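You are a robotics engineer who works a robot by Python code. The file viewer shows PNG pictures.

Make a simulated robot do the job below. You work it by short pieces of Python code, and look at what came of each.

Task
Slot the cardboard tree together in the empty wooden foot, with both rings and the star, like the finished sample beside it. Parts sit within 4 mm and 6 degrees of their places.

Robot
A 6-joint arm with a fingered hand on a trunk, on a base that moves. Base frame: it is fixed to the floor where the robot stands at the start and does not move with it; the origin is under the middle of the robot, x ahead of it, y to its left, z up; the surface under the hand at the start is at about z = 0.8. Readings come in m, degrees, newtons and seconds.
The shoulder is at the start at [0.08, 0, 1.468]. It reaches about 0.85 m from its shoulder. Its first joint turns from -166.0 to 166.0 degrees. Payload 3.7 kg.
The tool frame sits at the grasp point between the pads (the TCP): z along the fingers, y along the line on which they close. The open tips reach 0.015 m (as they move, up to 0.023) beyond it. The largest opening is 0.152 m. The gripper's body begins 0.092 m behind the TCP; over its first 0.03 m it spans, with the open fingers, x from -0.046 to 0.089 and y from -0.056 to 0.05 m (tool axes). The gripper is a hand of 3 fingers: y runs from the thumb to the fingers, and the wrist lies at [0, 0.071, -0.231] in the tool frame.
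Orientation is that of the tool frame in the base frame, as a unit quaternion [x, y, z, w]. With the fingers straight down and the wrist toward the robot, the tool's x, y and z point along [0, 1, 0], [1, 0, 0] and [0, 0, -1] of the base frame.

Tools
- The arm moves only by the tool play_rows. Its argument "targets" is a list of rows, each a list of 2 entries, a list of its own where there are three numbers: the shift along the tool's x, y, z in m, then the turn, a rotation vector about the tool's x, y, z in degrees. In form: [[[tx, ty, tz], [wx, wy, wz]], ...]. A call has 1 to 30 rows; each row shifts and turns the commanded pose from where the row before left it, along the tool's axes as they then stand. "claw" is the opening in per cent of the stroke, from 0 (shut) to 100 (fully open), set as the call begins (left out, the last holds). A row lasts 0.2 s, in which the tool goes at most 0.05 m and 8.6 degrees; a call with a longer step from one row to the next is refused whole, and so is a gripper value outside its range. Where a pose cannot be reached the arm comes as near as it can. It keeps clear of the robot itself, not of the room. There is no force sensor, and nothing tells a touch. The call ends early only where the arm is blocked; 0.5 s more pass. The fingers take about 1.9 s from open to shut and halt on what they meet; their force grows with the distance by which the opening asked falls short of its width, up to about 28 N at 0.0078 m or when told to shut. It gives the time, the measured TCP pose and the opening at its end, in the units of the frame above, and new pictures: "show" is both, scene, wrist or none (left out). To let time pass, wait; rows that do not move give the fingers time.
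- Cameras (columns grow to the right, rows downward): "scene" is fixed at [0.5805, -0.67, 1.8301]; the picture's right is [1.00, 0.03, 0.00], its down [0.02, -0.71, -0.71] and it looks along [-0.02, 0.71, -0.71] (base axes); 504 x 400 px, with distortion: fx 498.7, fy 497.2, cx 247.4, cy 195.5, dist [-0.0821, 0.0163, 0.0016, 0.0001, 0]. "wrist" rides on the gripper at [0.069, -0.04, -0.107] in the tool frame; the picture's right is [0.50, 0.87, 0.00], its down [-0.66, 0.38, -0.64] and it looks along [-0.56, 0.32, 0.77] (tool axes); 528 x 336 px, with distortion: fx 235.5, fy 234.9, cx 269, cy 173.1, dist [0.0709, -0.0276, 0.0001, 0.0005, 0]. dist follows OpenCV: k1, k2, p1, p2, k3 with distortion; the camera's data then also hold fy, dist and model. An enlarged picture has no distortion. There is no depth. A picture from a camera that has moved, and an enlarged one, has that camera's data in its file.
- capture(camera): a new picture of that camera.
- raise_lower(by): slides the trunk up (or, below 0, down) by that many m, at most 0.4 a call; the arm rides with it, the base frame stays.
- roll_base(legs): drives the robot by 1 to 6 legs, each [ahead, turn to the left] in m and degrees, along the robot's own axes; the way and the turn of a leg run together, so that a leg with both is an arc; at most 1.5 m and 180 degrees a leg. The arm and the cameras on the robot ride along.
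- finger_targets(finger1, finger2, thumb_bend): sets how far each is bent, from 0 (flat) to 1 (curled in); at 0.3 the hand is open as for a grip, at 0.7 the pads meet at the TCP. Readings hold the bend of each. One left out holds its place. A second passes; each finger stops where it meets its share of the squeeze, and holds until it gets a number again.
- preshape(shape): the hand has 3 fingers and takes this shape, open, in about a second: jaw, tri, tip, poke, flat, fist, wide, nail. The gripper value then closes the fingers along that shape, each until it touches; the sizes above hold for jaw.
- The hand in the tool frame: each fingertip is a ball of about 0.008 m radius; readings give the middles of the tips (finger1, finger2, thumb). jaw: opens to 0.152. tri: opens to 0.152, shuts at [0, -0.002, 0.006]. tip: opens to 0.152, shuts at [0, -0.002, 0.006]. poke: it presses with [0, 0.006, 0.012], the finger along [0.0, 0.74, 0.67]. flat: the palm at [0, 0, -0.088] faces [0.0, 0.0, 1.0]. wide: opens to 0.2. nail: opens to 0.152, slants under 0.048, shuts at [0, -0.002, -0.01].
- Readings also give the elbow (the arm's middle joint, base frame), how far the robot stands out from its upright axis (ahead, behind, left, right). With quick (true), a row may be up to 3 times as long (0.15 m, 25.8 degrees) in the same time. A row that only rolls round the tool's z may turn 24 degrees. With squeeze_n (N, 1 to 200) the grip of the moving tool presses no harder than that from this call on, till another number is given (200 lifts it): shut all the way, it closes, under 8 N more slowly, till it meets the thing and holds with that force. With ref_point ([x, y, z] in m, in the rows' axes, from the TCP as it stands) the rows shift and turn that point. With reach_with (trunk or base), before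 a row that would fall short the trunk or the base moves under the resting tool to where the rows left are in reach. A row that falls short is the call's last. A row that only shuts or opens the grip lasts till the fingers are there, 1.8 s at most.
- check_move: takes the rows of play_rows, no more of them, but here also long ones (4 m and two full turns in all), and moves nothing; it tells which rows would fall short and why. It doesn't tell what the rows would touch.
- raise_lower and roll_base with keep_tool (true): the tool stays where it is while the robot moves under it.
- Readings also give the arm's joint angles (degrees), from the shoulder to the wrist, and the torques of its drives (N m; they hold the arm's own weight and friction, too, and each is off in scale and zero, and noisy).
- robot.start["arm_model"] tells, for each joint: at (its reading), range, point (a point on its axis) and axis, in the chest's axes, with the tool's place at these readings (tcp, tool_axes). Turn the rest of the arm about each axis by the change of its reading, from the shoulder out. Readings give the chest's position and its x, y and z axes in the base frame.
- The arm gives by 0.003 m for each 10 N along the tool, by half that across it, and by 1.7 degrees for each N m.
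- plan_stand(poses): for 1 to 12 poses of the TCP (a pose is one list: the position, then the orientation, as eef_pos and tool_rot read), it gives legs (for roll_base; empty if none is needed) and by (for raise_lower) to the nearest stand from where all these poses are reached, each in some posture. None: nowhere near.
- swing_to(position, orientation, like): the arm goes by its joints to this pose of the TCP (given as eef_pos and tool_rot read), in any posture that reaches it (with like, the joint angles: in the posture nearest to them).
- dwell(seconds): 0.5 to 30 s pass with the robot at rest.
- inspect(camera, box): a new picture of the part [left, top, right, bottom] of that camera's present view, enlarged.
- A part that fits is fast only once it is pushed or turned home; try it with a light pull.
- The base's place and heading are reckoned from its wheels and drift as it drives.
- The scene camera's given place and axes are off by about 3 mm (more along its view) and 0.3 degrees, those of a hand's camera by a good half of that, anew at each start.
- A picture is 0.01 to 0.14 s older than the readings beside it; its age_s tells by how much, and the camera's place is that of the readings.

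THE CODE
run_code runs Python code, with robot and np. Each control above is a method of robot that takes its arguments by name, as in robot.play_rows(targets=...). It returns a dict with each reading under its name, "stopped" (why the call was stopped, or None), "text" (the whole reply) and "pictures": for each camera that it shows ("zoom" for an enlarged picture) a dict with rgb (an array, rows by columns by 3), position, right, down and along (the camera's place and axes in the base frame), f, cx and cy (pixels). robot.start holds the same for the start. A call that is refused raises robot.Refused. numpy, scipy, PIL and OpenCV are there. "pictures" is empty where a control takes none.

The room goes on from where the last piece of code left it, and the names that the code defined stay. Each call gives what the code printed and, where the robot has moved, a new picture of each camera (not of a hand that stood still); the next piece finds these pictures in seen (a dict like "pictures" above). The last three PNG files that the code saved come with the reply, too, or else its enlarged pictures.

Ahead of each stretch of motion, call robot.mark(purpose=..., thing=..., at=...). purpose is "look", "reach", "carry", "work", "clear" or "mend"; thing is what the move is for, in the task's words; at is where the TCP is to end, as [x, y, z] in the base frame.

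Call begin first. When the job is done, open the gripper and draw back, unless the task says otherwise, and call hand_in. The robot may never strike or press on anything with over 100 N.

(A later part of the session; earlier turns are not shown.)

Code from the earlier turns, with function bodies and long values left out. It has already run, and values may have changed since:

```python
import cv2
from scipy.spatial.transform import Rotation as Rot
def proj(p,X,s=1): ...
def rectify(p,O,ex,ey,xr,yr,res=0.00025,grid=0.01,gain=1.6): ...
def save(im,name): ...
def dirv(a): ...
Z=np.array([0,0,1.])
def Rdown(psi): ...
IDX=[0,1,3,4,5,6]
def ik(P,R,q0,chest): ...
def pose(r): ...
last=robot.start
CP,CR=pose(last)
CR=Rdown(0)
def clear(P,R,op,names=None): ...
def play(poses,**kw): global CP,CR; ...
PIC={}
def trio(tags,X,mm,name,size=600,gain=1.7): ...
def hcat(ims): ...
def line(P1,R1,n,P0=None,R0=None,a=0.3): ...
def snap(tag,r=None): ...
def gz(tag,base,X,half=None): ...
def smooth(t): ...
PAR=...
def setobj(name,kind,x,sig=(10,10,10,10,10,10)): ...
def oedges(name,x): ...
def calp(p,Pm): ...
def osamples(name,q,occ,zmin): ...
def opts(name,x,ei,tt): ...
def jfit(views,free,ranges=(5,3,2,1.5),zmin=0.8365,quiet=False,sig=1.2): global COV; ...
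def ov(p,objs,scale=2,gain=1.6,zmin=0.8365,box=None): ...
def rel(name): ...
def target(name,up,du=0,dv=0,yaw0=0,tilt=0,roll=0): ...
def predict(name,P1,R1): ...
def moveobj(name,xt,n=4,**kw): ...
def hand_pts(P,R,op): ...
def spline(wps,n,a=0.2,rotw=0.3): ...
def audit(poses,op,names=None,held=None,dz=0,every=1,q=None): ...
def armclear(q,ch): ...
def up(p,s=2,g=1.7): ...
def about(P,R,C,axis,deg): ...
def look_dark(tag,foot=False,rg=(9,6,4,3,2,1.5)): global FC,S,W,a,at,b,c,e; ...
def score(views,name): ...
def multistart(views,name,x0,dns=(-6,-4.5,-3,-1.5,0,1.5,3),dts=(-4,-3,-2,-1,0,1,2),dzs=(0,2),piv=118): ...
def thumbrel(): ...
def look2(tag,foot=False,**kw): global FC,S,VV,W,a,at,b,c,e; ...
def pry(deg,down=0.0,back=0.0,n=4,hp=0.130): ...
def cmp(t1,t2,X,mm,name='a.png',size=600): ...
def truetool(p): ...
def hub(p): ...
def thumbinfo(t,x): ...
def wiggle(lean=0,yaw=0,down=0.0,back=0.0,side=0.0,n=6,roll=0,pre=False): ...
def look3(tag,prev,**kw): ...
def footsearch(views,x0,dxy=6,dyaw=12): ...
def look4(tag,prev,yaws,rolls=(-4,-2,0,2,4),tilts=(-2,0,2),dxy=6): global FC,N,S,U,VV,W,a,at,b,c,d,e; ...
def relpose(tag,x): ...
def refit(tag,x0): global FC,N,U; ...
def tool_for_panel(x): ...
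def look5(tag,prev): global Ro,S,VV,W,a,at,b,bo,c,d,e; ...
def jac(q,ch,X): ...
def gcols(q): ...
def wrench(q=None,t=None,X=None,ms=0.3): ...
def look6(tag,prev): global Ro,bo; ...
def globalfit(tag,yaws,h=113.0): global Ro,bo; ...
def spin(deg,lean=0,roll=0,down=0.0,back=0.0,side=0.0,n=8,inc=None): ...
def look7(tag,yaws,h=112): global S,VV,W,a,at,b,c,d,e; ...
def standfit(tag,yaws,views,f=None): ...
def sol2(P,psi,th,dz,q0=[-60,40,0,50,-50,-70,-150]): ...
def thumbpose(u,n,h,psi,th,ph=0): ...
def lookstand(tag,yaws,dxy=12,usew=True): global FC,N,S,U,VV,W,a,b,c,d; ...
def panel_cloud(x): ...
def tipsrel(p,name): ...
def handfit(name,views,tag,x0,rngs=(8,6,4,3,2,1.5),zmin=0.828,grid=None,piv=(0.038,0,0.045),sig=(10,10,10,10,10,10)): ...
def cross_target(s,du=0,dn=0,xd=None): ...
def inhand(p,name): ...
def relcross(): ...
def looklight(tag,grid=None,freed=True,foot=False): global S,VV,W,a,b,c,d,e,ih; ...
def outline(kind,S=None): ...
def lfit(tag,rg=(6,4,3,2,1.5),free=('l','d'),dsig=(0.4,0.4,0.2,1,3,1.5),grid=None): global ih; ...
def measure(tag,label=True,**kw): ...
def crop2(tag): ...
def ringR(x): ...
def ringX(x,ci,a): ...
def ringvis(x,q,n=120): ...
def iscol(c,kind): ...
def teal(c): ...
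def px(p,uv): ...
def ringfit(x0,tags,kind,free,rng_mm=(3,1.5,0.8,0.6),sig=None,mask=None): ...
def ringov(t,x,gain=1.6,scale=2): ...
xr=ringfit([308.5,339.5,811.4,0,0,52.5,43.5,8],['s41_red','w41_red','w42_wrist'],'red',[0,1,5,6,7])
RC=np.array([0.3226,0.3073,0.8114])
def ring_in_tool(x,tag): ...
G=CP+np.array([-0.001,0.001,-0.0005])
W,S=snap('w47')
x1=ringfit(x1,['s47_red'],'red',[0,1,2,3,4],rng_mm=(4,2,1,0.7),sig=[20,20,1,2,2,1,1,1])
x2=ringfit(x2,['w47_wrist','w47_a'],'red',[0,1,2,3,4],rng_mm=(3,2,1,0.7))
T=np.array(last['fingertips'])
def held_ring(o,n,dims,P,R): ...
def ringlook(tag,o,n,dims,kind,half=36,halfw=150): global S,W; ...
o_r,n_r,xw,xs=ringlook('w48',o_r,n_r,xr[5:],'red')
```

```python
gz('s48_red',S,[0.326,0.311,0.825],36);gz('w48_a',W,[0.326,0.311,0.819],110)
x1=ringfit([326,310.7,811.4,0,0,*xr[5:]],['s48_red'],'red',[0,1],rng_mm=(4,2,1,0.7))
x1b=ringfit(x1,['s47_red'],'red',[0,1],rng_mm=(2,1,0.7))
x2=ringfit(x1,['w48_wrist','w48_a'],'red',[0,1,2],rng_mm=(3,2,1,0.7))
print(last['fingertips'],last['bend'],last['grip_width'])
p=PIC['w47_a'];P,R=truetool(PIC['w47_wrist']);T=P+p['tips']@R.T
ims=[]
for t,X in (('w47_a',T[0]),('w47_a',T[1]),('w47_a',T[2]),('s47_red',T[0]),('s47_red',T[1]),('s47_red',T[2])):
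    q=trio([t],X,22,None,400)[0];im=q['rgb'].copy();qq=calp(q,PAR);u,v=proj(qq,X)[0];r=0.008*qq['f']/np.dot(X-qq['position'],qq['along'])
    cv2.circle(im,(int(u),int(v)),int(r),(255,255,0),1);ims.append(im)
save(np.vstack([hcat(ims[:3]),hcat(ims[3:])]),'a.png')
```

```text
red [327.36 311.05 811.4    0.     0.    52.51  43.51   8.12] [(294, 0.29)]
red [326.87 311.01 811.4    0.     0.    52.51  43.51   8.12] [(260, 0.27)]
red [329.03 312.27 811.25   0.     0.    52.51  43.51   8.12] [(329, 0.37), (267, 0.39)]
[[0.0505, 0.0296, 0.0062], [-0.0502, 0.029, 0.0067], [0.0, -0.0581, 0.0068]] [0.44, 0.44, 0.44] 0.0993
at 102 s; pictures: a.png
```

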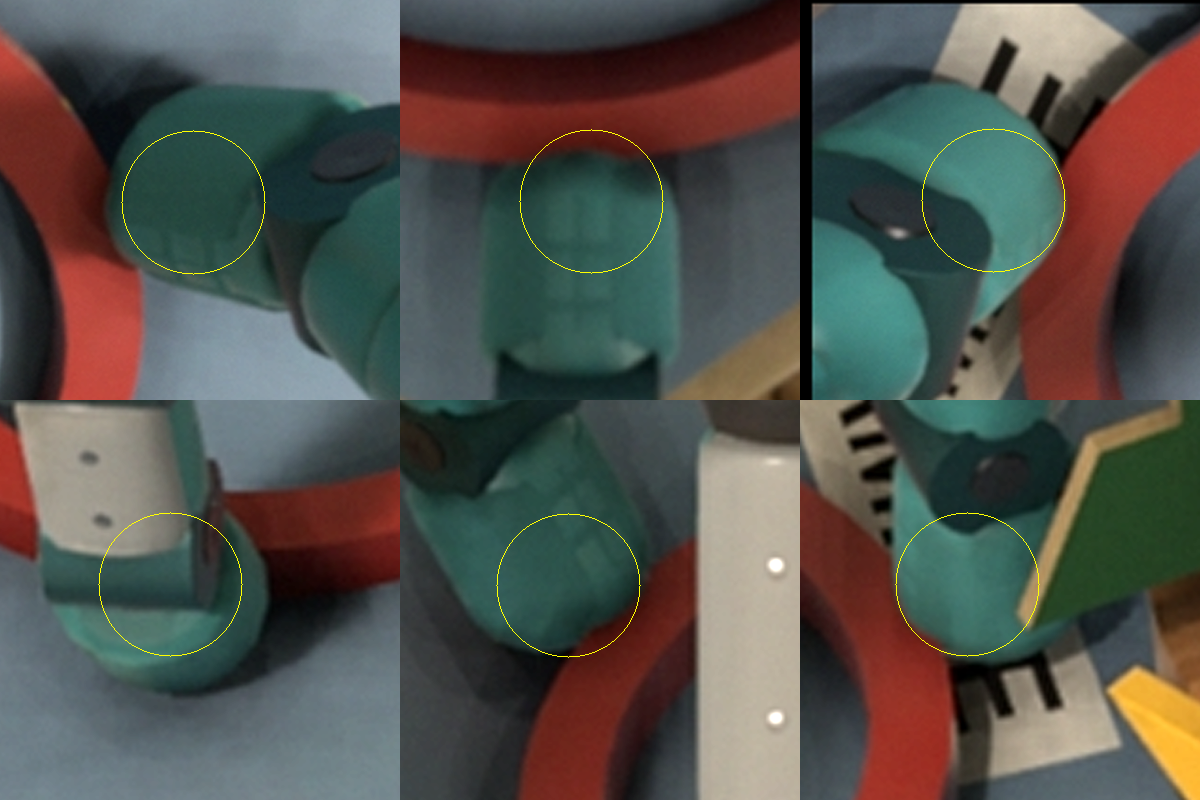

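```python
o,n=ring_in_tool(x2,'w48')
RC=np.array([0.3274,0.3111,0.8114]);R215=Rdown(215)
Pt,Rt_=truetool(PIC['w48_wrist']);off=x2[:3]/1000-Pt;print(off,CP+off,pose(last)[0]+off)
for op in (0.112,0.117): print(clear(RC+Z*0.014,R215,op,['dark','light','foot','sample']))
H1=np.array([0.3265,0.3118,0.8435])
robot.mark(purpose='mend',thing='red ring',at=[float(v) for v in H1])
play(line(H1,R215,4),claw=76)
W,S=snap('w49');PAR['w49']=np.zeros(6);gz('w49_a',W,RC+Z*0.008,140)
x2=ringfit(x2,['w49_wrist','w49_a'],'red',[0,1,2],rng_mm=(3,2,1,0.7));ring_in_tool(x2,'w49');print(last['fingertips']);wrench()
```

```text
ring bottom centre in tool [-1.7  -6.98 54.53] tilt deg [0.01 0.12] | world offset [  5.27   4.71 -54.55]
[ 0.0053  0.0047 -0.0546] [0.3274 0.3141 0.8118] [0.327  0.3126 0.813 ]
{'sample': 84, 'dark': 26, 'foot': 10, 'light': 33, 'wall': 302, 'mat': -4}
{'sample': 83, 'dark': 26, 'foot': 9, 'light': 33, 'wall': 302, 'mat': -4}
stopped None t 103.3 pos [0.3263 0.3118 0.8444] err mm [-0.2  0.   0.9] rot err [-0.46  0.11 -0.13] w 0.1118 q [-55.2, 7.0, 0.0, 105.3, -13.4, -74.8, -160.6] chest [0.0005, 0.0002, 1.3435]
red [328.23 312.06 811.57   0.     0.    52.51  43.51   8.12] [(330, 0.36), (296, 0.35)]
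ring bottom centre in tool [-1.25 -1.16 32.5 ] tilt deg [0.15 0.32] | world offset [  0.14   1.51 -32.5 ]
[[0.0568, 0.0336, 0.0066], [-0.057, 0.0334, 0.0059], [0.0005, -0.0657, 0.0063]]
hand pushes: U 0.2 N -0.2 Z -0.2 | moments U 0.06 N -0.08 Z 0.06
at 103 s; pictures: scene, wrist, 451_zoom.png
```

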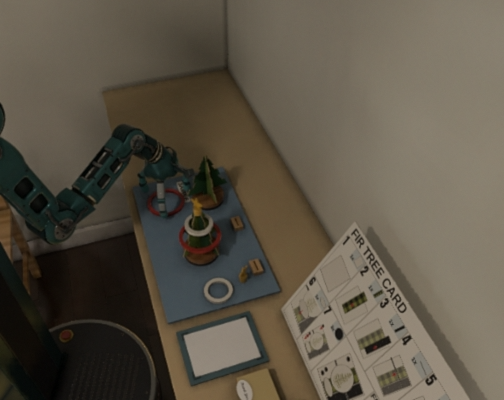

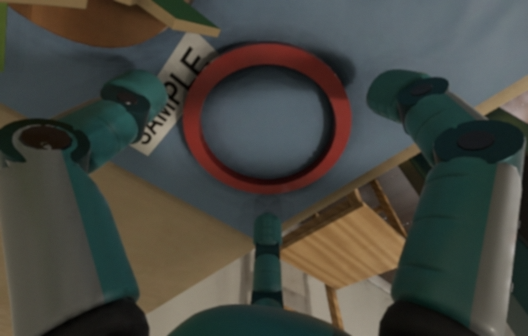

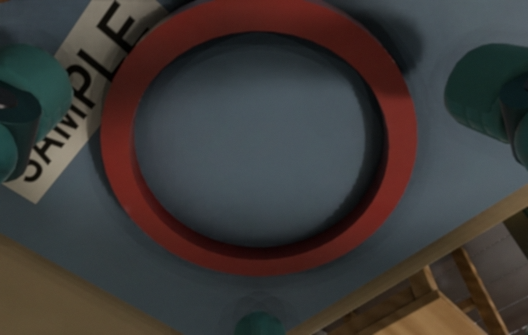

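```python
G=CP+np.array([0.0,0.001,-0.019])
robot.mark(purpose='reach',thing='red ring',at=[float(v) for v in G])
play(line(G,CR,5))
W,S=snap('w50');PAR['w50']=np.zeros(6);gz('w50_a',W,RC+Z*0.008,150)
x2=ringfit(x2,['w50_wrist','w50_a'],'red',[0,1,2,3,4],rng_mm=(3,2,1,0.7));ring_in_tool(x2,'w50');print(last['fingertips']);wrench()
def tipviews(tag,name='a.png',mm=20):
    P,R=truetool(PIC[tag+'_wrist']);T=P+np.array(last['fingertips'])@R.T;ims=[]
    for b in (PIC[tag+'_wrist'],PIC[tag+'_scene']):
        for i,X in enumerate(T):
            gz('tmp',b,X,50 if b['cam']=='wrist' else 14);ims.append(trio(['tmp'],X,mm,None,380)[0]['rgb'])
    save(np.vstack([hcat(ims[:3]),hcat(ims[3:])]),name)
tipviews('w50')
```

```text
stopped None t 104.5 pos [0.3276 0.3119 0.8265] err mm [ 1.1 -0.9  2. ] rot err [-0.31  0.16 -0.18] w 0.1115 q [-55.1, 6.4, 0.0, 102.0, -13.7, -71.0, -159.6] chest [-0.0001, -0.0002, 1.3437]
red [328.44 312.85 811.36   0.02  -0.17  52.51  43.51   8.12] [(315, 0.36), (296, 0.36)]
ring bottom centre in tool [-1.31 -0.33 14.59] tilt deg [0.02 0.34] | world offset [ -0.5    1.22 -14.59]
[[0.0568, 0.0336, 0.0066], [-0.057, 0.0334, 0.0059], [0.0005, -0.0657, 0.0063]]
hand pushes: U 1.7 N 1.2 Z -6.7 | moments U -0.13 N -0.10 Z -0.16
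at 105 s; pictures: scene, wrist, a.png
```

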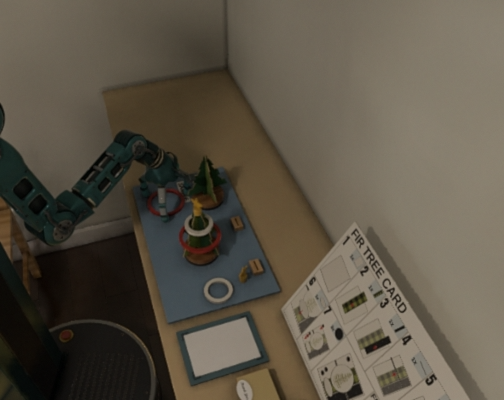

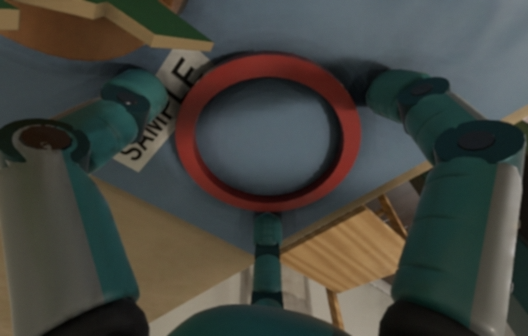

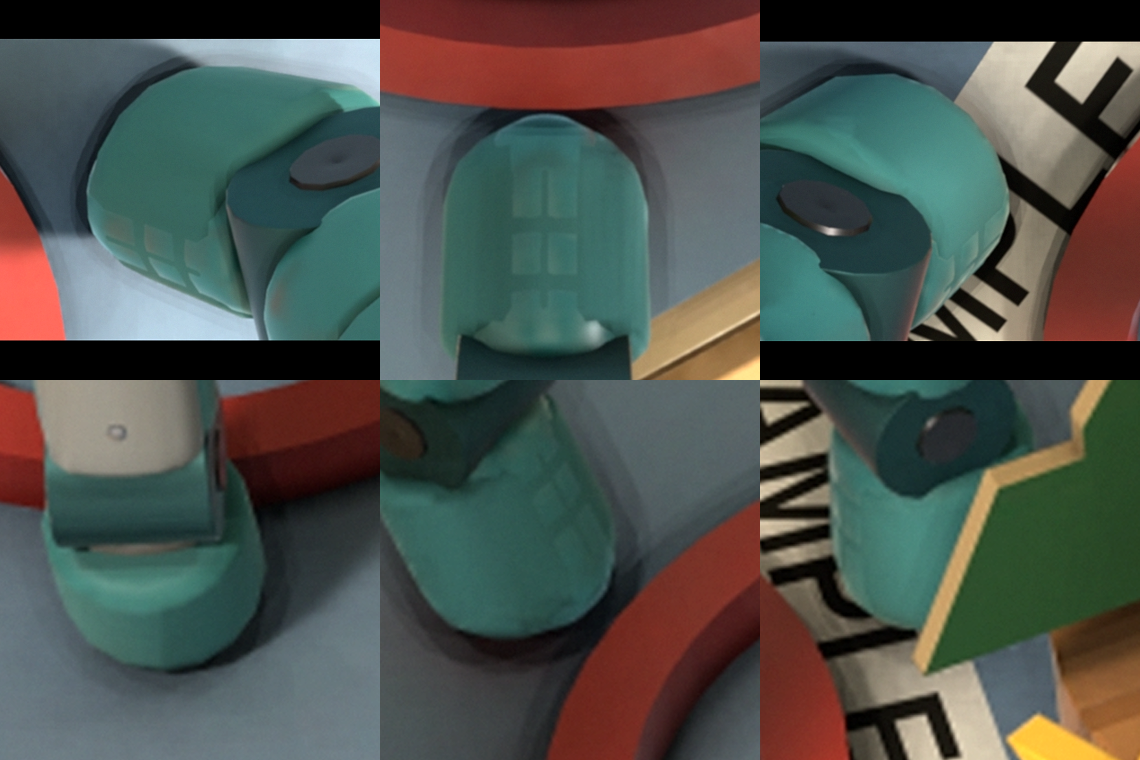

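```python
G=CP+Z*0.0008
play([(G,CR)]*6,claw=56,squeeze_n=8)
W,S=snap('w51');PAR['w51']=np.zeros(6);gz('w51_a',W,RC+Z*0.008,150)
x2=ringfit(x2,['w51_wrist','w51_a'],'red',[0,1,2,3,4],rng_mm=(5,3,2,1,0.7));o_r,n_r=ring_in_tool(x2,'w51');T=np.array(last['fingertips']);print(T,np.linalg.norm(T[:,:2],axis=1),last['bend']);wrench()
print('tips from ring centre',np.round(np.linalg.norm(T[:,:2]*1000-o_r[:2],axis=1),1))
tipviews('w51')
```

```text
stopped None t 106.1 pos [0.3273 0.3122 0.827 ] err mm [ 0.8 -0.6  1.7] rot err [-0.31  0.16 -0.18] w 0.0988 q [-55.1, 6.5, 0.0, 102.0, -13.6, -71.1, -159.6] chest [-0.0001, -0.0003, 1.3436]
red [329.64 313.28 811.26   0.07  -0.11  52.51  43.51   8.12] [(296, 0.37), (273, 0.36)]
ring bottom centre in tool [-0.67 -1.69 15.07] tilt deg [0.05 0.38] | world offset [  0.96   1.47 -15.08]
[[ 0.0483  0.028   0.0062]
 [-0.0504  0.0289  0.0063]
 [-0.0001 -0.0581  0.0061]] [0.0558 0.0581 0.0581] [0.44, 0.44, 0.44]
hand pushes: U 1.8 N 0.2 Z -3.9 | moments U 0.02 N -0.06 Z 0.04
tips from ring centre [57.3 58.4 56.4]
at 106 s; pictures: scene, wrist, a.png
```

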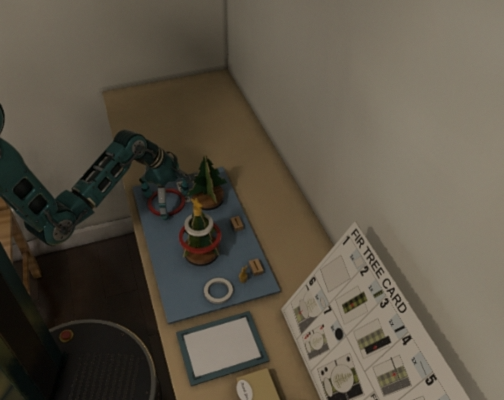

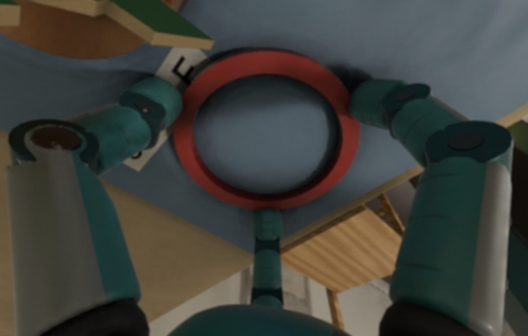

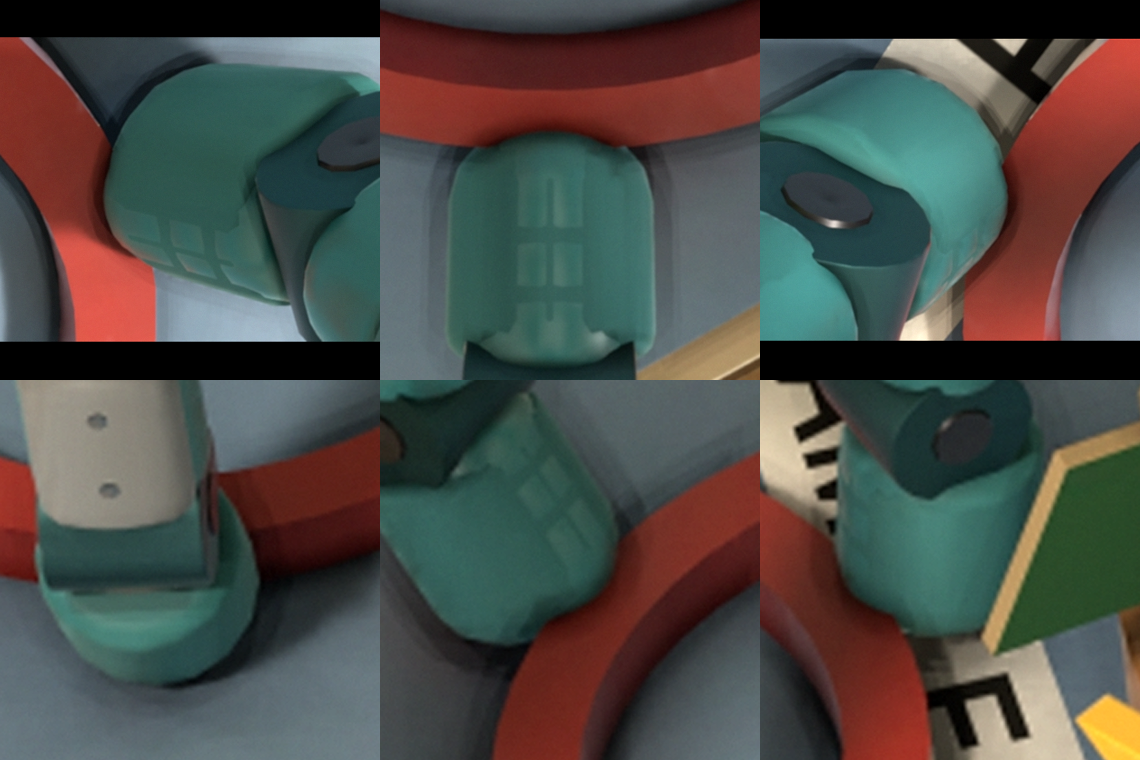

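```python
robot.mark(purpose='carry',thing='red ring',at=[0.4456,0.33,1.003])
play(line(CP+Z*0.014,CR,5,a=0.35))
o2,n2,xw,xs=ringlook('w52',o_r,n_r,xr[5:],'red');print(last['fingertips']);wrench()
tipviews('w52','b.png')
```

```text
stopped None t 107.6 pos [0.3274 0.3114 0.8404] err mm [ 0.9 -1.4  1.1] rot err [-0.36  0.06 -0.18] w 0.0895 q [-55.2, 6.8, 0.0, 104.5, -13.6, -73.9, -160.3] chest [0.0003, 0.0001, 1.3435]
red [327.92 312.52 824.4    1.4   -1.51  52.51  43.51   8.12] [(94, 0.51), (71, 0.54)]
red [326.16 311.8  824.4   -0.17  -0.44  52.51  43.51   8.12] [(78, 0.6)]
ring bottom centre in tool [-1.78 -1.21 15.78] tilt deg [0.4  2.31] | world offset [ -0.07   2.08 -15.79]
tips from ring centre [53.2 48.4 54.3] [5.9 5.8 5.6]
[[0.0448, 0.0246, 0.0059], [-0.0426, 0.0248, 0.0058], [-0.0002, -0.0555, 0.0056]]
hand pushes: U 0.2 N -0.6 Z 0.4 | moments U 0.12 N -0.04 Z 0.15
at 108 s; pictures: scene, wrist, a.png, b.png
```

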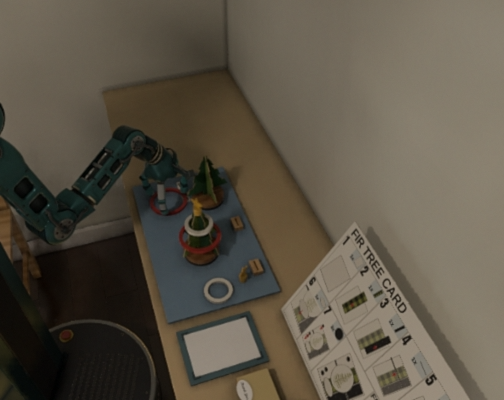

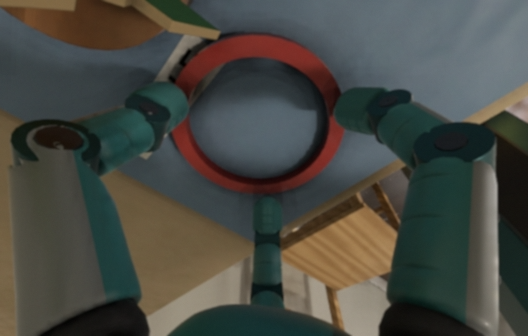

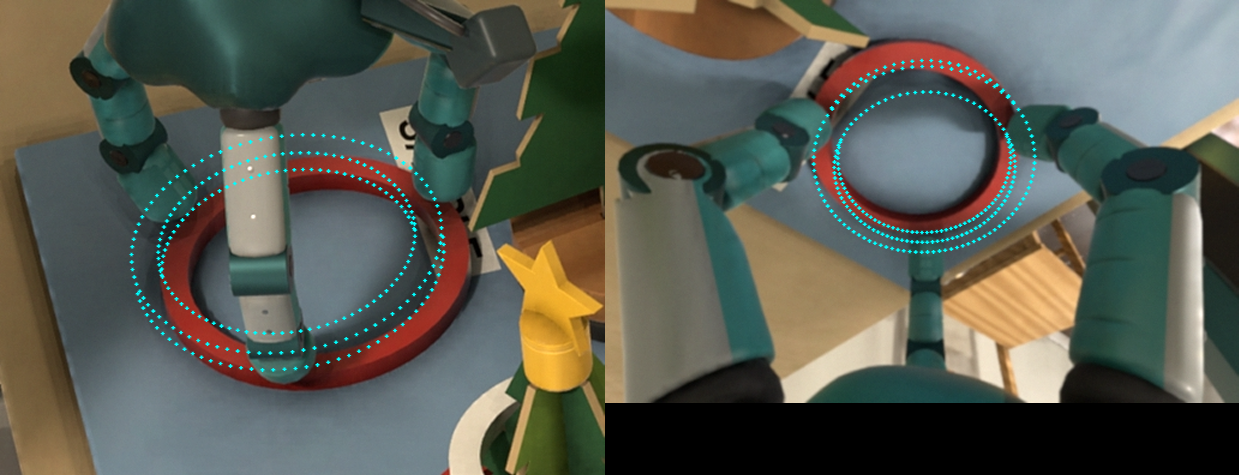

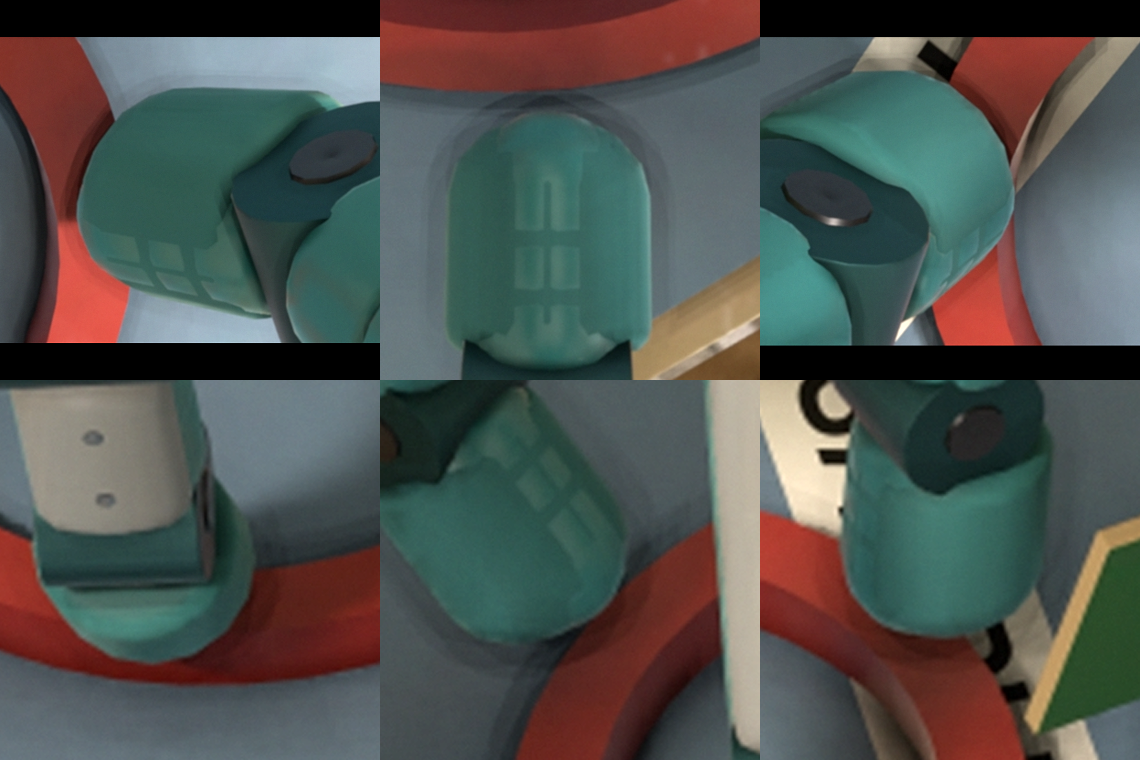

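```python
gz('s52_red',S,[0.33,0.311,0.825],36);gz('w52_a',W,[0.33,0.311,0.819],130)
x1=ringfit([333,310,811.4,0,0,*xr[5:]],['s52_red'],'red',[0,1],rng_mm=(5,3,2,1,0.7))
x2=ringfit(x1,['w52_wrist','w52_a'],'red',[0,1,2],rng_mm=(3,2,1,0.7));ring_in_tool(x2,'w52')
r=robot.capture(camera='wrist');print({k:r[k] for k in r if k not in('pictures','text')})
a=gz('s52_front',S,[0.51,-0.02,0.81],84);b=gz('s52_back',S,[0.36,0.36,0.81],70)
save(hcat([up(a,1.5,1.6),up(b,1.5,1.6)]),'a.png')
```

```text
red [334.01 314.87 811.4    0.     0.    52.51  43.51   8.12] [(270, 0.26)]
red [334.61 315.19 812.06   0.     0.    52.51  43.51   8.12] [(286, 0.4), (253, 0.32)]
ring bottom centre in tool [-0.17 -8.28 28.09] tilt deg [0.12 0.28] | world offset [  6.62   4.75 -28.13]
{'stopped': None, 'taken': ''}
at 108 s; pictures: a.png
```

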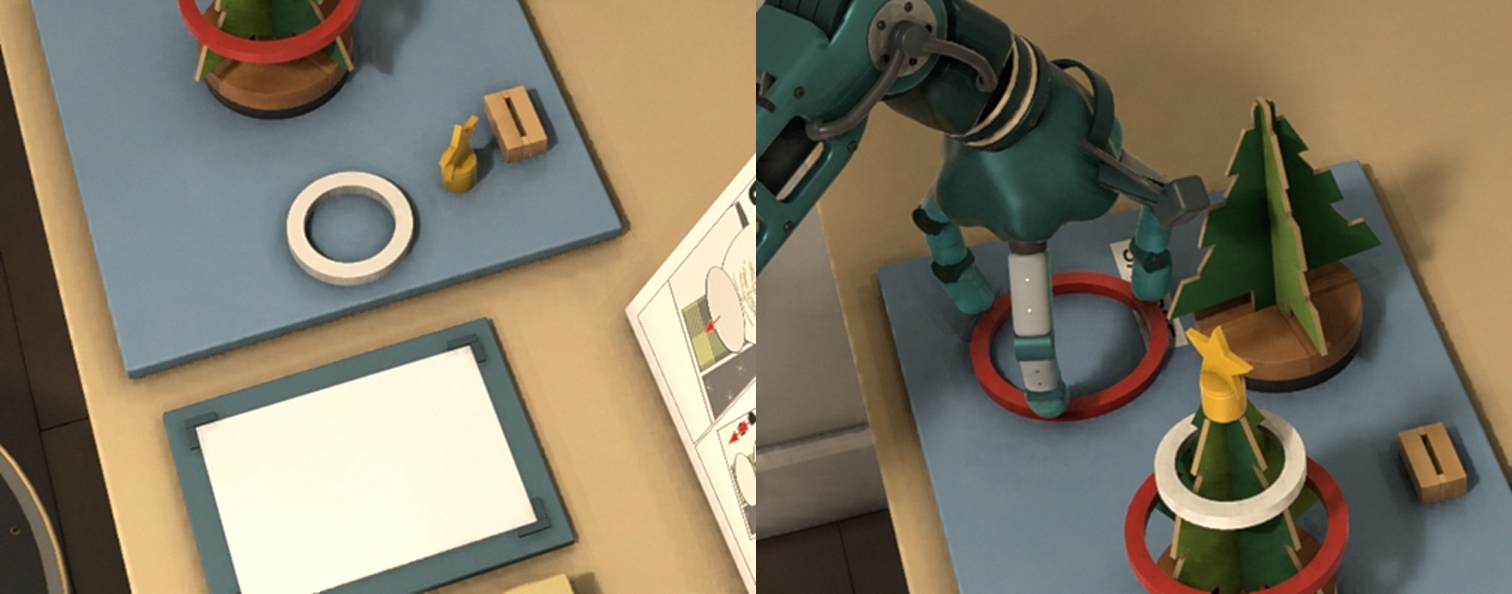

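```python
qa,qb=calp(a,PAR),calp(b,PAR);U20,N20=dirv(20.2),dirv(110.2)
O=np.array([0.495,0.017,0.8114])
im1=rectify(qa,O,U20,N20,(-0.17,0.2),(-0.13,0.09),res=0.0004,grid=0.02)
O2=np.array([0.334,0.3149,0.8114])
im2=rectify(qb,O2,U20,N20,(-0.14,0.23),(-0.08,0.16),res=0.0004,grid=0.02)
save(np.vstack([im1,im2]),'a.png')
# mat thickness from its front side
c=gz('s52_corner',S,[0.395,-0.085,0.808],14);d=gz('s52_stand',S,[0.586,0.087,0.82],21)
save(hcat([up(c,1,1.6),up(d,1,1.6)]),'b.png');print(c['f'],d['f'])
```

```text
7430.7 5921.7
at 108 s; pictures: a.png, b.png
```

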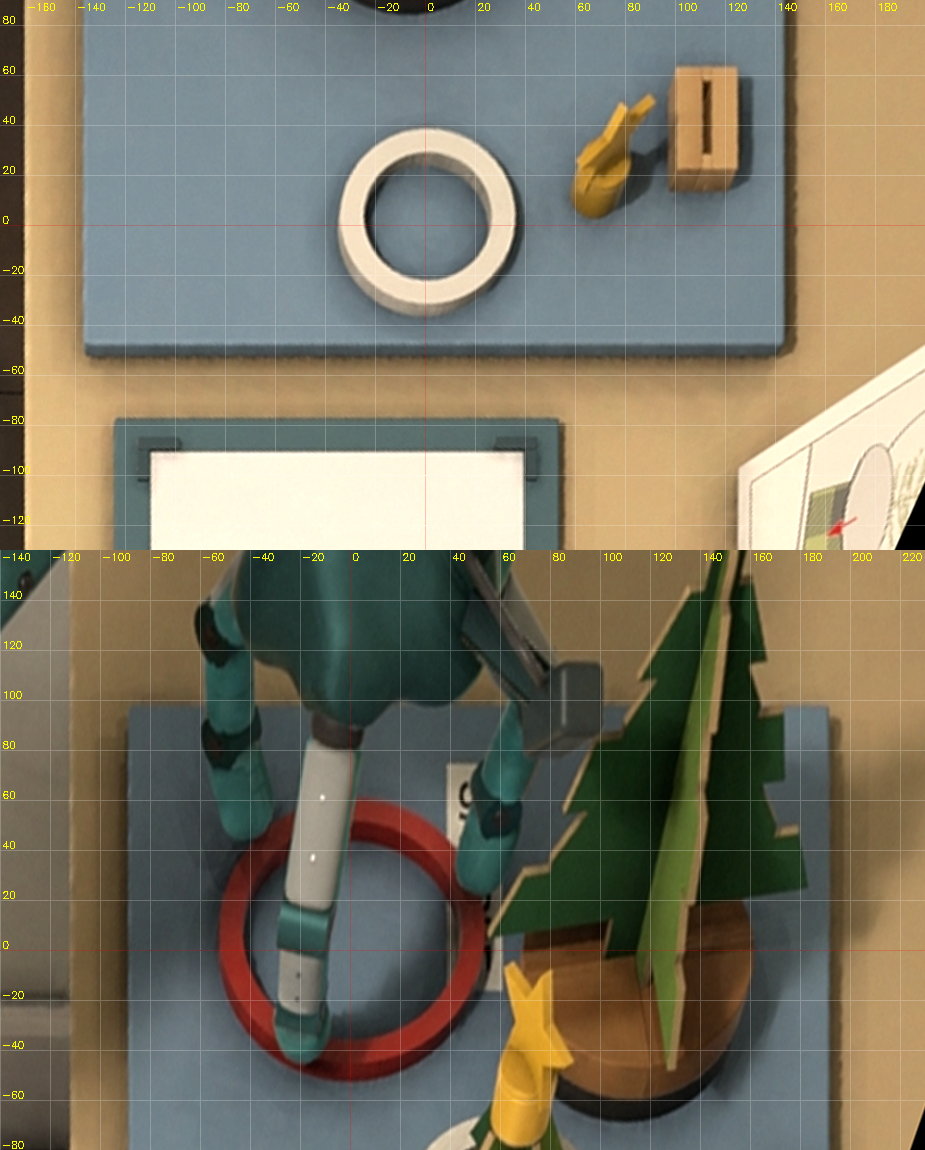

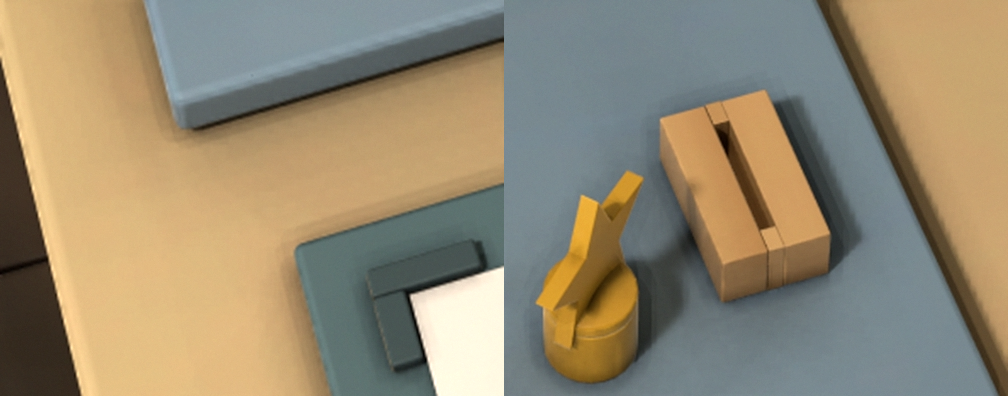

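```python
O2=np.array([0.3340,0.3149,0.8114]);ch=np.array(last['chest position'])
def tiltR(deg,az): return Rot.from_rotvec(np.radians(deg)*dirv(az+90)).as_matrix()   # leans the up-axis toward azimuth az
E=O2+N20*0.1075-U20*0.012
for psi in (215,218,222,226,230):
    q=last['joint angles'];o=[]
    for P,R in ((O2+Z*0.028,Rdown(psi)),(O2+Z*0.0156,Rdown(psi)),(E+Z*0.0156,Rdown(psi)),(E+Z*0.009,tiltR(9.3,110.2)@Rdown(psi)),(E+Z*0.05,tiltR(9.3,110.2)@Rdown(psi))):
        q,e=ik(P,R,q,ch);o.append((np.round(q[IDX]).astype(int).tolist(),round(float(e),4)))
    print(psi,o)
    print('   ',[min(clear(O2+(E-O2)*t+Z*0.0156,Rdown(psi),0.114,['dark','light','foot'])[k] for t in np.linspace(0,1,12)) for k in ('dark','light','foot')])
print(last['text'])
```

```text
215 [([-55, 8, 103, -13, -73, -161], 0.0), ([-55, 7, 101, -13, -70, -160], 0.0), ([-68, 18, 86, -22, -70, -145], 0.0), ([-72, 23, 77, -29, -74, -145], 0.0), ([-72, 24, 84, -28, -81, -149], 0.0)]
    [12, 25, 6]
218 [([-54, 7, 103, -11, -72, -164], 0.0), ([-54, 7, 101, -11, -70, -164], 0.0), ([-68, 17, 87, -20, -69, -149], 0.0), ([-71, 22, 77, -27, -73, -148], 0.0), ([-71, 23, 85, -26, -80, -152], 0.0)]
    [9, 26, 9]
222 [([-53, 7, 104, -7, -72, -169], 0.0), ([-53, 7, 101, -8, -69, -169], 0.0), ([-67, 17, 87, -17, -68, -153], 0.0), ([-71, 22, 78, -24, -72, -153], 0.0), ([-71, 23, 86, -23, -79, -156], 0.0)]
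    [5, 25, 13]
226 [([-53, 7, 104, -6, -71, -172], 0.0047), ([-53, 7, 102, -6, -68, -172], 0.004), ([-67, 17, 88, -14, -67, -158], 0.0), ([-70, 21, 79, -21, -71, -157], 0.0), ([-70, 22, 87, -21, -78, -160], 0.0)]
    [1, 21, 17]
230 [([-54, 7, 104, -7, -71, -172], 0.0168), ([-54, 6, 102, -7, -68, -172], 0.016), ([-66, 16, 88, -11, -66, -163], 0.0), ([-70, 21, 80, -19, -70, -162], 0.0), ([-70, 22, 87, -18, -78, -165], 0.0)]
    [-3, 17, 22]
t: 107.6
eef_pos: [0.3274, 0.3114, 0.8404]
tool_rot: [0.886, -0.463, 0.001, 0.003]
grip_width: 0.0895
shape: jaw
bend: [0.48, 0.48, 0.45]
fingertips: [[0.0448, 0.0246, 0.0059], [-0.0426, 0.0248, 0.0058], [-0.0002, -0.0555, 0.0056]]
joint angles: [-55.2, 6.8, 0.0, 104.5, -13.6, -73.9, -160.3]
joint torques: [1.24, 9.14, -0.17, 5.98, -0.17, 0.68, -0.09]
elbow: [0.123, 0.0615, 1.0097]
joints allow a turn about the tool's z of: [80.0, -10.0]
trunk travel left (down, up): [-0.703, 0.137]
robot x, y, heading: [0.0019, -0.0011, -0.2]
stands out: [0.428, 0.268, 0.369, 0.304]
chest position: [0.0003, 0.0001, 1.3435]
chest axes: [[1.0, 0.0, 0.0001], [0.0, 1.0, 0.0], [-0.0001, 0.0, 1.0]]
at 108 s; pictures: none, as the robot has not moved
```

```python
R216=Rdown(216)
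H1=CP+np.array([0.0064,0.0045,-0.001])
robot.mark(purpose='mend',thing='red ring: cage it to slide it to the edge of the mat',at=[float(v) for v in H1])
play(line(H1,R216,3),claw=75,squeeze_n=200)
print(last['fingertips'])
W,S=snap('w53');PAR['w53']=np.zeros(6);gz('w53_a',W,O2+Z*0.008,140)
x2=ringfit(x2,['w53_wrist','w53_a'],'red',[0,1,2],rng_mm=(3,2,1,0.7));o,n=ring_in_tool(x2,'w53')
T=np.array(last['fingertips']);print('tips from ring centre',np.round(np.linalg.norm(T[:,:2]*1000-o[:2],axis=1),1));wrench()
```

```text
stopped None t 108.5 pos [0.3322 0.3173 0.837 ] err mm [-0.7  0.  -1.3] rot err [-0.26  0.   -0.26] w 0.1118 q [-54.7, 7.9, 0.0, 102.5, -12.7, -72.7, -161.5] chest [0.0004, 0.0002, 1.3435]
[[0.0558, 0.0325, 0.0058], [-0.0554, 0.0324, 0.0059], [0.0006, -0.0658, 0.0064]]
red [335.29 315.99 811.92   0.     0.    52.51  43.51   8.12] [(318, 0.38), (291, 0.33)]
ring bottom centre in tool [ 0.42 -0.91 25.44] tilt deg [0.18 0.2 ] | world offset [  0.96   0.08 -25.44]
tips from ring centre [64.7 65.  64.9]
hand pushes: U 1.1 N -0.0 Z -0.5 | moments U 0.03 N 0.09 Z 0.04
at 109 s; pictures: scene, wrist, 497_zoom.png
```

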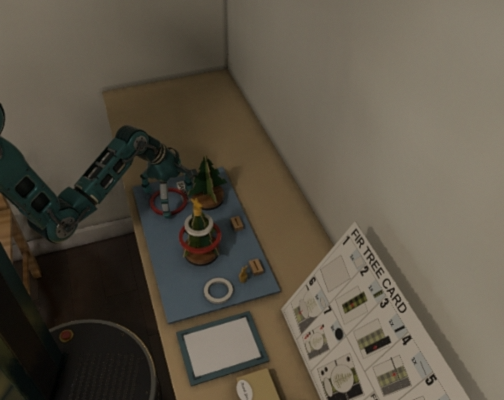

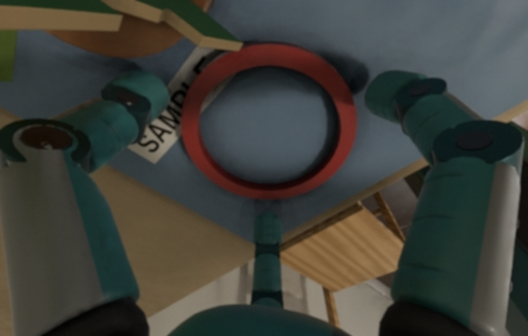

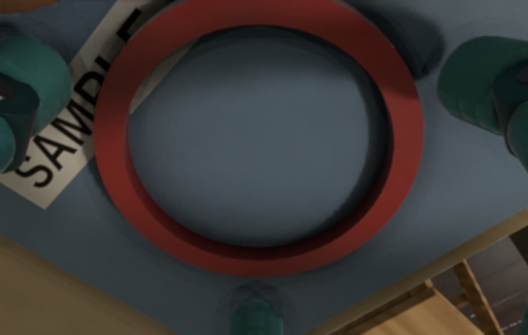

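```python
S0=np.r_[CP[:2]+[0.0005,0],0.8277]
E1=S0+N20*0.114-U20*0.022;E2=E1-N20*0.005+U20*0.004
p=line(S0,R216,3)+spline([(S0,R216),(S0+N20*0.055-U20*0.016,R216),(E1,Rdown(226))],14,0.25)+line(E2,Rdown(227),3,E1,Rdown(226))
audit(p,0.114,['dark','light','foot'],every=2)
robot.mark(purpose='mend',thing='red ring: slide it to the edge of the mat for a deeper grip',at=[float(v) for v in E2])
play(p)
W,S=snap('w54');PAR['w54']=np.zeros(6);X=E2-Z*0.012;gz('w54_a',W,X,150);gz('s54_red',S,X+Z*0.01,36)
print(last['fingertips']);wrench()
save(hcat([up(PIC['s54_red'],1.3,1.6),up(PIC['w54_a'],1.3,1.6)]),'a.png')
```

```text
0 [0.333 0.317 0.836] {'dark': 21, 'foot': 10, 'light': 26, 'wall': 293, 'mat': 6}  [ -55    8  102  -13  -72 -162] 
2 [0.333 0.317 0.828] {'dark': 19, 'foot': 8, 'light': 25, 'wall': 293, 'mat': -2}  [ -55    7  101  -13  -70 -161] 
4 [0.328 0.324 0.828] {'dark': 17, 'foot': 15, 'light': 27, 'wall': 296, 'mat': -2}  [ -56    8  100  -13  -70 -160] 
6 [0.314 0.342 0.828] {'dark': 17, 'foot': 37, 'light': 36, 'wall': 303, 'mat': -2}  [ -60    9   99  -16  -71 -156] 
8 [0.3   0.362 0.828] {'dark': 28, 'foot': 59, 'light': 41, 'wall': 309, 'mat': -2}  [ -63   11   96  -18  -71 -153] 
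10 [0.29  0.381 0.828] {'dark': 44, 'foot': 81, 'light': 47, 'wall': 311, 'mat': -2}  [ -66   13   93  -19  -71 -151] 
12 [0.281 0.398 0.828] {'dark': 62, 'foot': 97, 'light': 54, 'wall': 311, 'mat': -2}  [ -67   15   91  -18  -70 -152] 
14 [0.275 0.412 0.828] {'dark': 78, 'foot': 99, 'light': 62, 'wall': 308, 'mat': -2}  [ -68   16   89  -16  -68 -155] 
16 [0.273 0.417 0.828] {'dark': 83, 'foot': 99, 'light': 65, 'wall': 306, 'mat': -2}  [ -69   17   88  -15  -68 -156] 
18 [0.277 0.414 0.828] {'dark': 79, 'foot': 94, 'light': 61, 'wall': 303, 'mat': -2}  [ -68   16   88  -14  -67 -158] 
19 [0.279 0.413 0.828] {'dark': 78, 'foot': 92, 'light': 59, 'wall': 301, 'mat': -2}  [ -67   16   88  -14  -67 -158] 
max step 0.01334758177834914 2.2459410034712226
stopped None t 112.7 pos [0.2794 0.4125 0.8272] err mm [ 0.5 -0.9 -0.5] rot err [ 0.06 -0.15 -0.28] w 0.112 q [-67.5, 16.3, 0.0, 88.4, -14.4, -67.2, -158.3] chest [0.0005, 0.0002, 1.3435]
[[0.0556, 0.0331, 0.0061], [-0.0563, 0.0328, 0.0058], [0.0006, -0.0658, 0.0064]]
hand pushes: U 1.5 N 0.1 Z -1.1 | moments U 0.06 N 0.13 Z 0.14
at 113 s; pictures: scene, wrist, a.png
```

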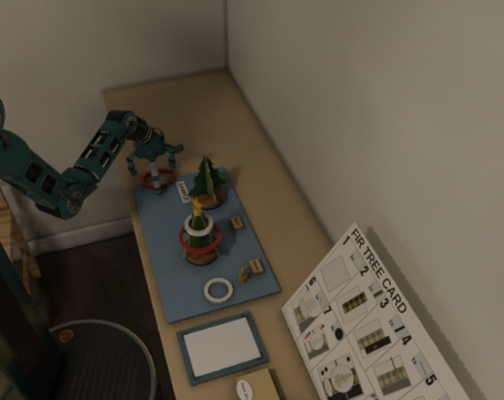

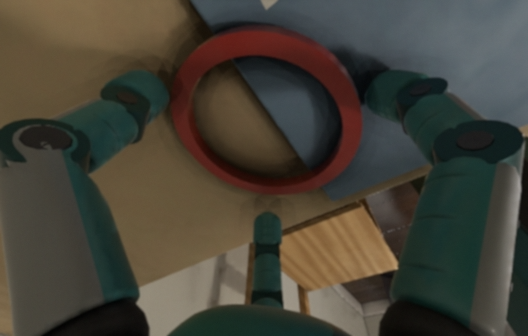

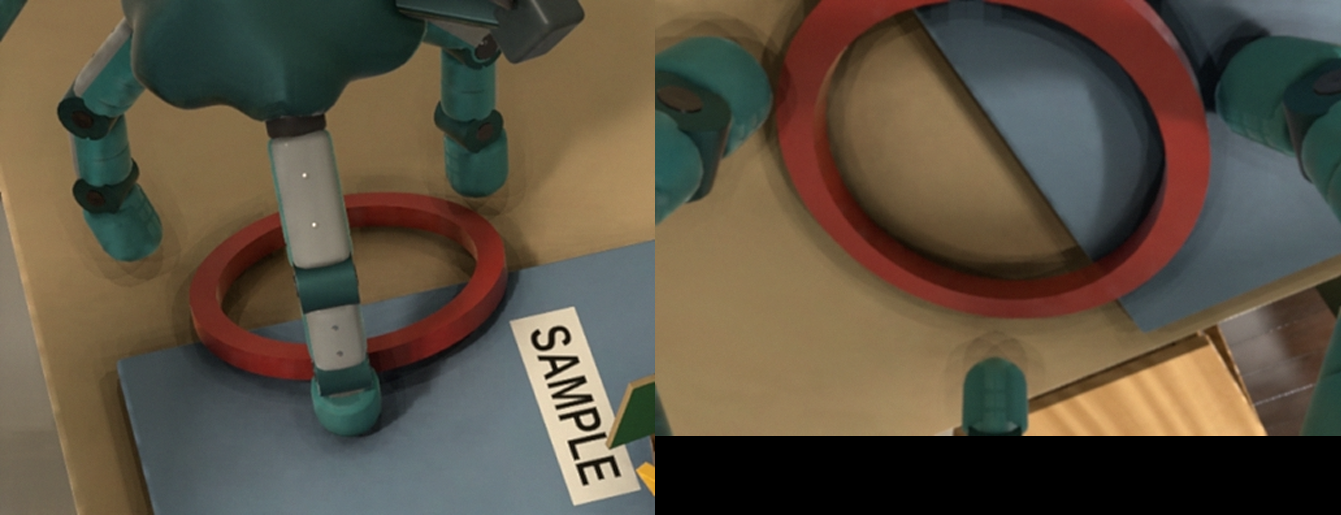

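```python
t=9.3*dirv(200.2)
x0=[*(E2[:2]*1000+[2,3]),809.8,t[0],t[1],*xr[5:]]
x2=ringfit(x0,['w54_wrist','w54_a'],'red',[0,1,2,3,4],rng_mm=(7,5,3,2,1,0.7))
x1=ringfit(x2,['s54_red'],'red',[0,1,3,4],rng_mm=(3,2,1,0.7))
o,n=ring_in_tool(x2,'w54')
nn=ringR(x2)[:,2];print('tilt',np.degrees(np.arccos(nn[2])),'az',np.degrees(np.arctan2(nn[1],nn[0])),'low point z',ringX(x2,np.full(90,2),np.radians(np.arange(90)*4))[:,2].min(),'n',(x1[:3]/1000-O2)@N20)
save(hcat([ringov('s54_red',x1,1.6,1.2),ringov('w54_wrist',x2,1.6,1.2)]),'a.png')
```

```text
red [282.61 416.05 813.56 -12.28 -10.26  52.51  43.51   8.12] [(151, 0.48), (119, 0.69)]
red [283.3  417.47 813.56 -11.33  -9.56  52.51  43.51   8.12] [(87, 0.56)]
ring bottom centre in tool [-1.53 -4.18 13.01] tilt deg [-15.49  -1.93] | world offset [  1.79   4.07 -13.01]
tilt 16.002817286084003 az 129.8558357034519 low point z 0.799088207422566 n 0.11377294864978905
at 113 s; pictures: a.png
```

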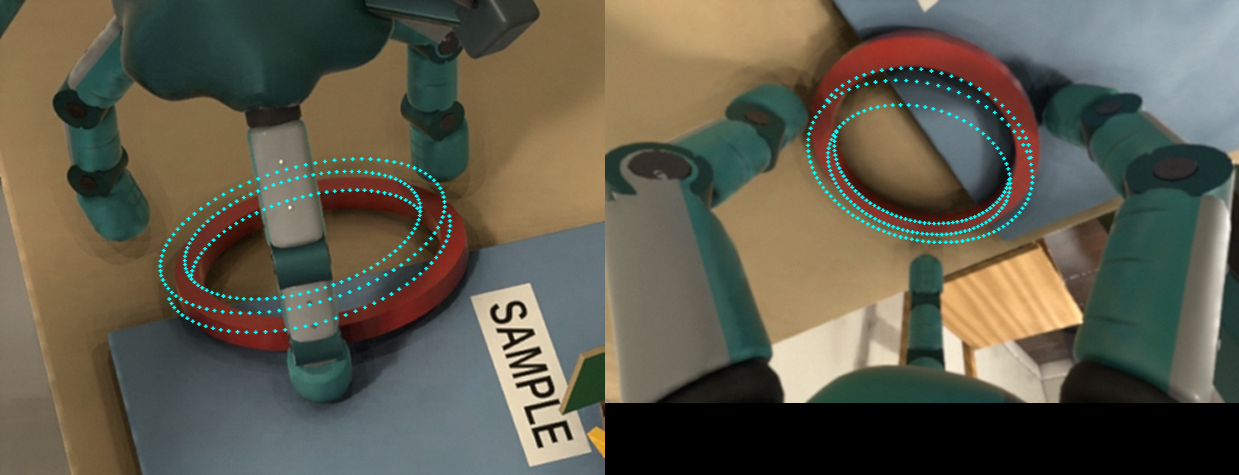

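```python
def coarse(tags,kind,cands):
    Q=[calp(PIC[t],PAR) for t in tags];best=[]
    a=np.radians(np.arange(72)*5.)
    for x in cands:
        s=0
        for t,q in zip(tags,Q):
            for f in (0.2,0.8):
                y=np.array(x,float);y[5]=x[6]+f*(x[5]-x[6]);uv=proj(q,ringX(y,np.zeros(72,int),a));s+=iscol(px(PIC[t],uv),kind).sum()
            y=np.array(x,float);y[5]+=2.5;uv=proj(q,ringX(y,np.zeros(72,int),a));s-=0.5*iscol(px(PIC[t],uv),kind).sum()
        best.append(s)
    return np.array(cands[int(np.argmax(best))],float)
cands=[]
for u in np.arange(-25,0,1.5):
    for d in np.arange(0,18,1.5):
        for tl in (9,11,13):
            c=O2*1000+U20*u+N20*(97.5+d);t=tl*dirv(200.2);cands.append([c[0],c[1],811.4-d*np.tan(np.radians(tl)),t[0],t[1],*xr[5:]])
x0=coarse(['w54_wrist','s54_red'],'red',cands);print(x0)
x2=ringfit(x0,['w54_wrist','w54_a'],'red',[0,1,2,3,4],rng_mm=(3,2,1,0.7))
x1=ringfit(x0,['s54_red'],'red',[0,1,3,4],rng_mm=(3,2,1,0.7))
o,n=ring_in_tool(x2,'w54')
for x in (x1,x2):
    nn=ringR(x)[:,2];print('tilt',np.degrees(np.arccos(nn[2])),'az',np.degrees(np.arctan2(nn[1],nn[0])),'low point z',ringX(x,np.full(90,2),np.radians(np.arange(90)*4))[:,2].min(),'u,n',(x[:3]/1000-O2)@U20,(x[:3]/1000-O2)@N20)
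save(hcat([ringov('s54_red',x1,1.6,1.2),ringov('w54_wrist',x2,1.6,1.2)]),'a.png')
```

```text
[291.1742 411.0247 809.9421 -10.3234  -3.7983  52.5068  43.5079   8.116 ]
red [290.97 412.28 809.79 -11.12  -4.26  52.51  43.51   8.12] [(263, 0.35), (215, 0.23)]
red [289.47 411.61 809.94 -10.86  -3.98  52.51  43.51   8.12] [(244, 0.16)]
ring bottom centre in tool [ 7.13 -7.16 16.81] tilt deg [-10.46  -5.17] | world offset [ 10.14   0.29 -16.78]
tilt 11.565175759532135 az 110.10992799931591 low point z 0.799421185084186 u,n -0.008400966432665424 0.1061405911382603
tilt 11.909598923584543 az 110.97657476281384 low point z 0.7989519045670723 u,n -0.006760228764204124 0.1062487060156374
at 113 s; pictures: a.png
```

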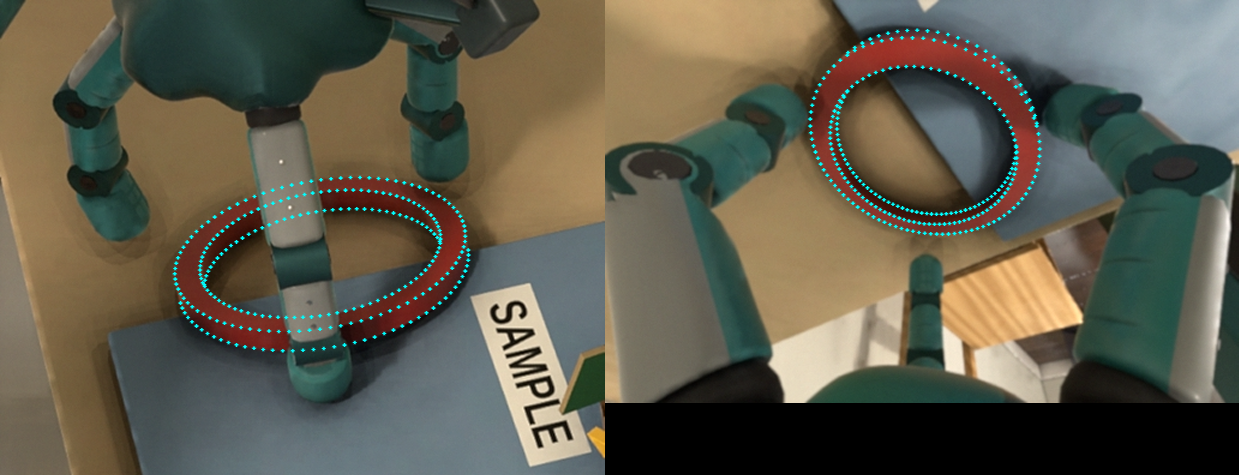

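```python
Pt,Rt_=truetool(PIC['w54_wrist']);off=x2[:3]/1000-Pt;nh=tiltR(11.6,110.2)[:,2]
G=CP+off+nh*0.0114+np.array([0.0003,-0.0005,-0.0003]);RG=tiltR(11.1,110.2)@Rdown(229)
mid=np.r_[CP[:2]+(G-CP)[:2]*0.85,CP[2]];Rm=tiltR(2.5,110.2)@Rdown(228)
p=spline([(CP,CR),(mid,Rm),(G,RG)],7,0.3);print(G)
audit(p,0.114,['dark','light','foot'],every=3)
robot.mark(purpose='reach',thing='red ring',at=[float(v) for v in G])
play(p)
W,S=snap('w55');PAR['w55']=np.zeros(6);X=x2[:3]/1000;gz('w55_a',W,X+Z*0.006,150);gz('s55_red',S,X+Z*0.015,36)
x2=ringfit(x2,['w55_wrist','w55_a'],'red',[0,1,2,3,4],rng_mm=(3,2,1,0.7));x1=ringfit(x1,['s55_red'],'red',[0,1,3,4],rng_mm=(3,2,1,0.7))
o,n=ring_in_tool(x2,'w55');T=np.array(last['fingertips'])*1000
def tipsrel(o,n):
    T=np.array(last['fingertips'])*1000-o;h=T@n;print('tips: r from ring axis',np.round(np.linalg.norm(T-np.outer(h,n),axis=1),1),'height over its bottom',np.round(h,1))
tipsrel(o,n);wrench()
save(hcat([ringov('s55_red',x1,1.6,1.2),ringov('w55_wrist',x2,1.6,1.2)]),'a.png')
```

```text
[0.2885 0.4153 0.8218]
Traceback (most recent call last):
  File "code117", line 5, in <module>
    audit(p,0.114,['dark','light','foot'],every=3)
    ~~~~~^^^^^^^^^^^^^^^^^^^^^^^^^^^^^^^^^^^^^^^^^
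  File "code32", line 24, in audit
    q,e=ik(p,R,q,ch);s=''
        ~~^^^^^^^^^^
  File "code6", line 23, in ik
    x0=np.clip(np.array(q0)[IDX],RG[IDX,0]+.01,RG[IDX,1]-.01)
                                 ~~^^^^^^^
IndexError: index 3 is out of bounds for axis 0 with size 3
at 113 s; pictures: none, as the robot has not moved
```

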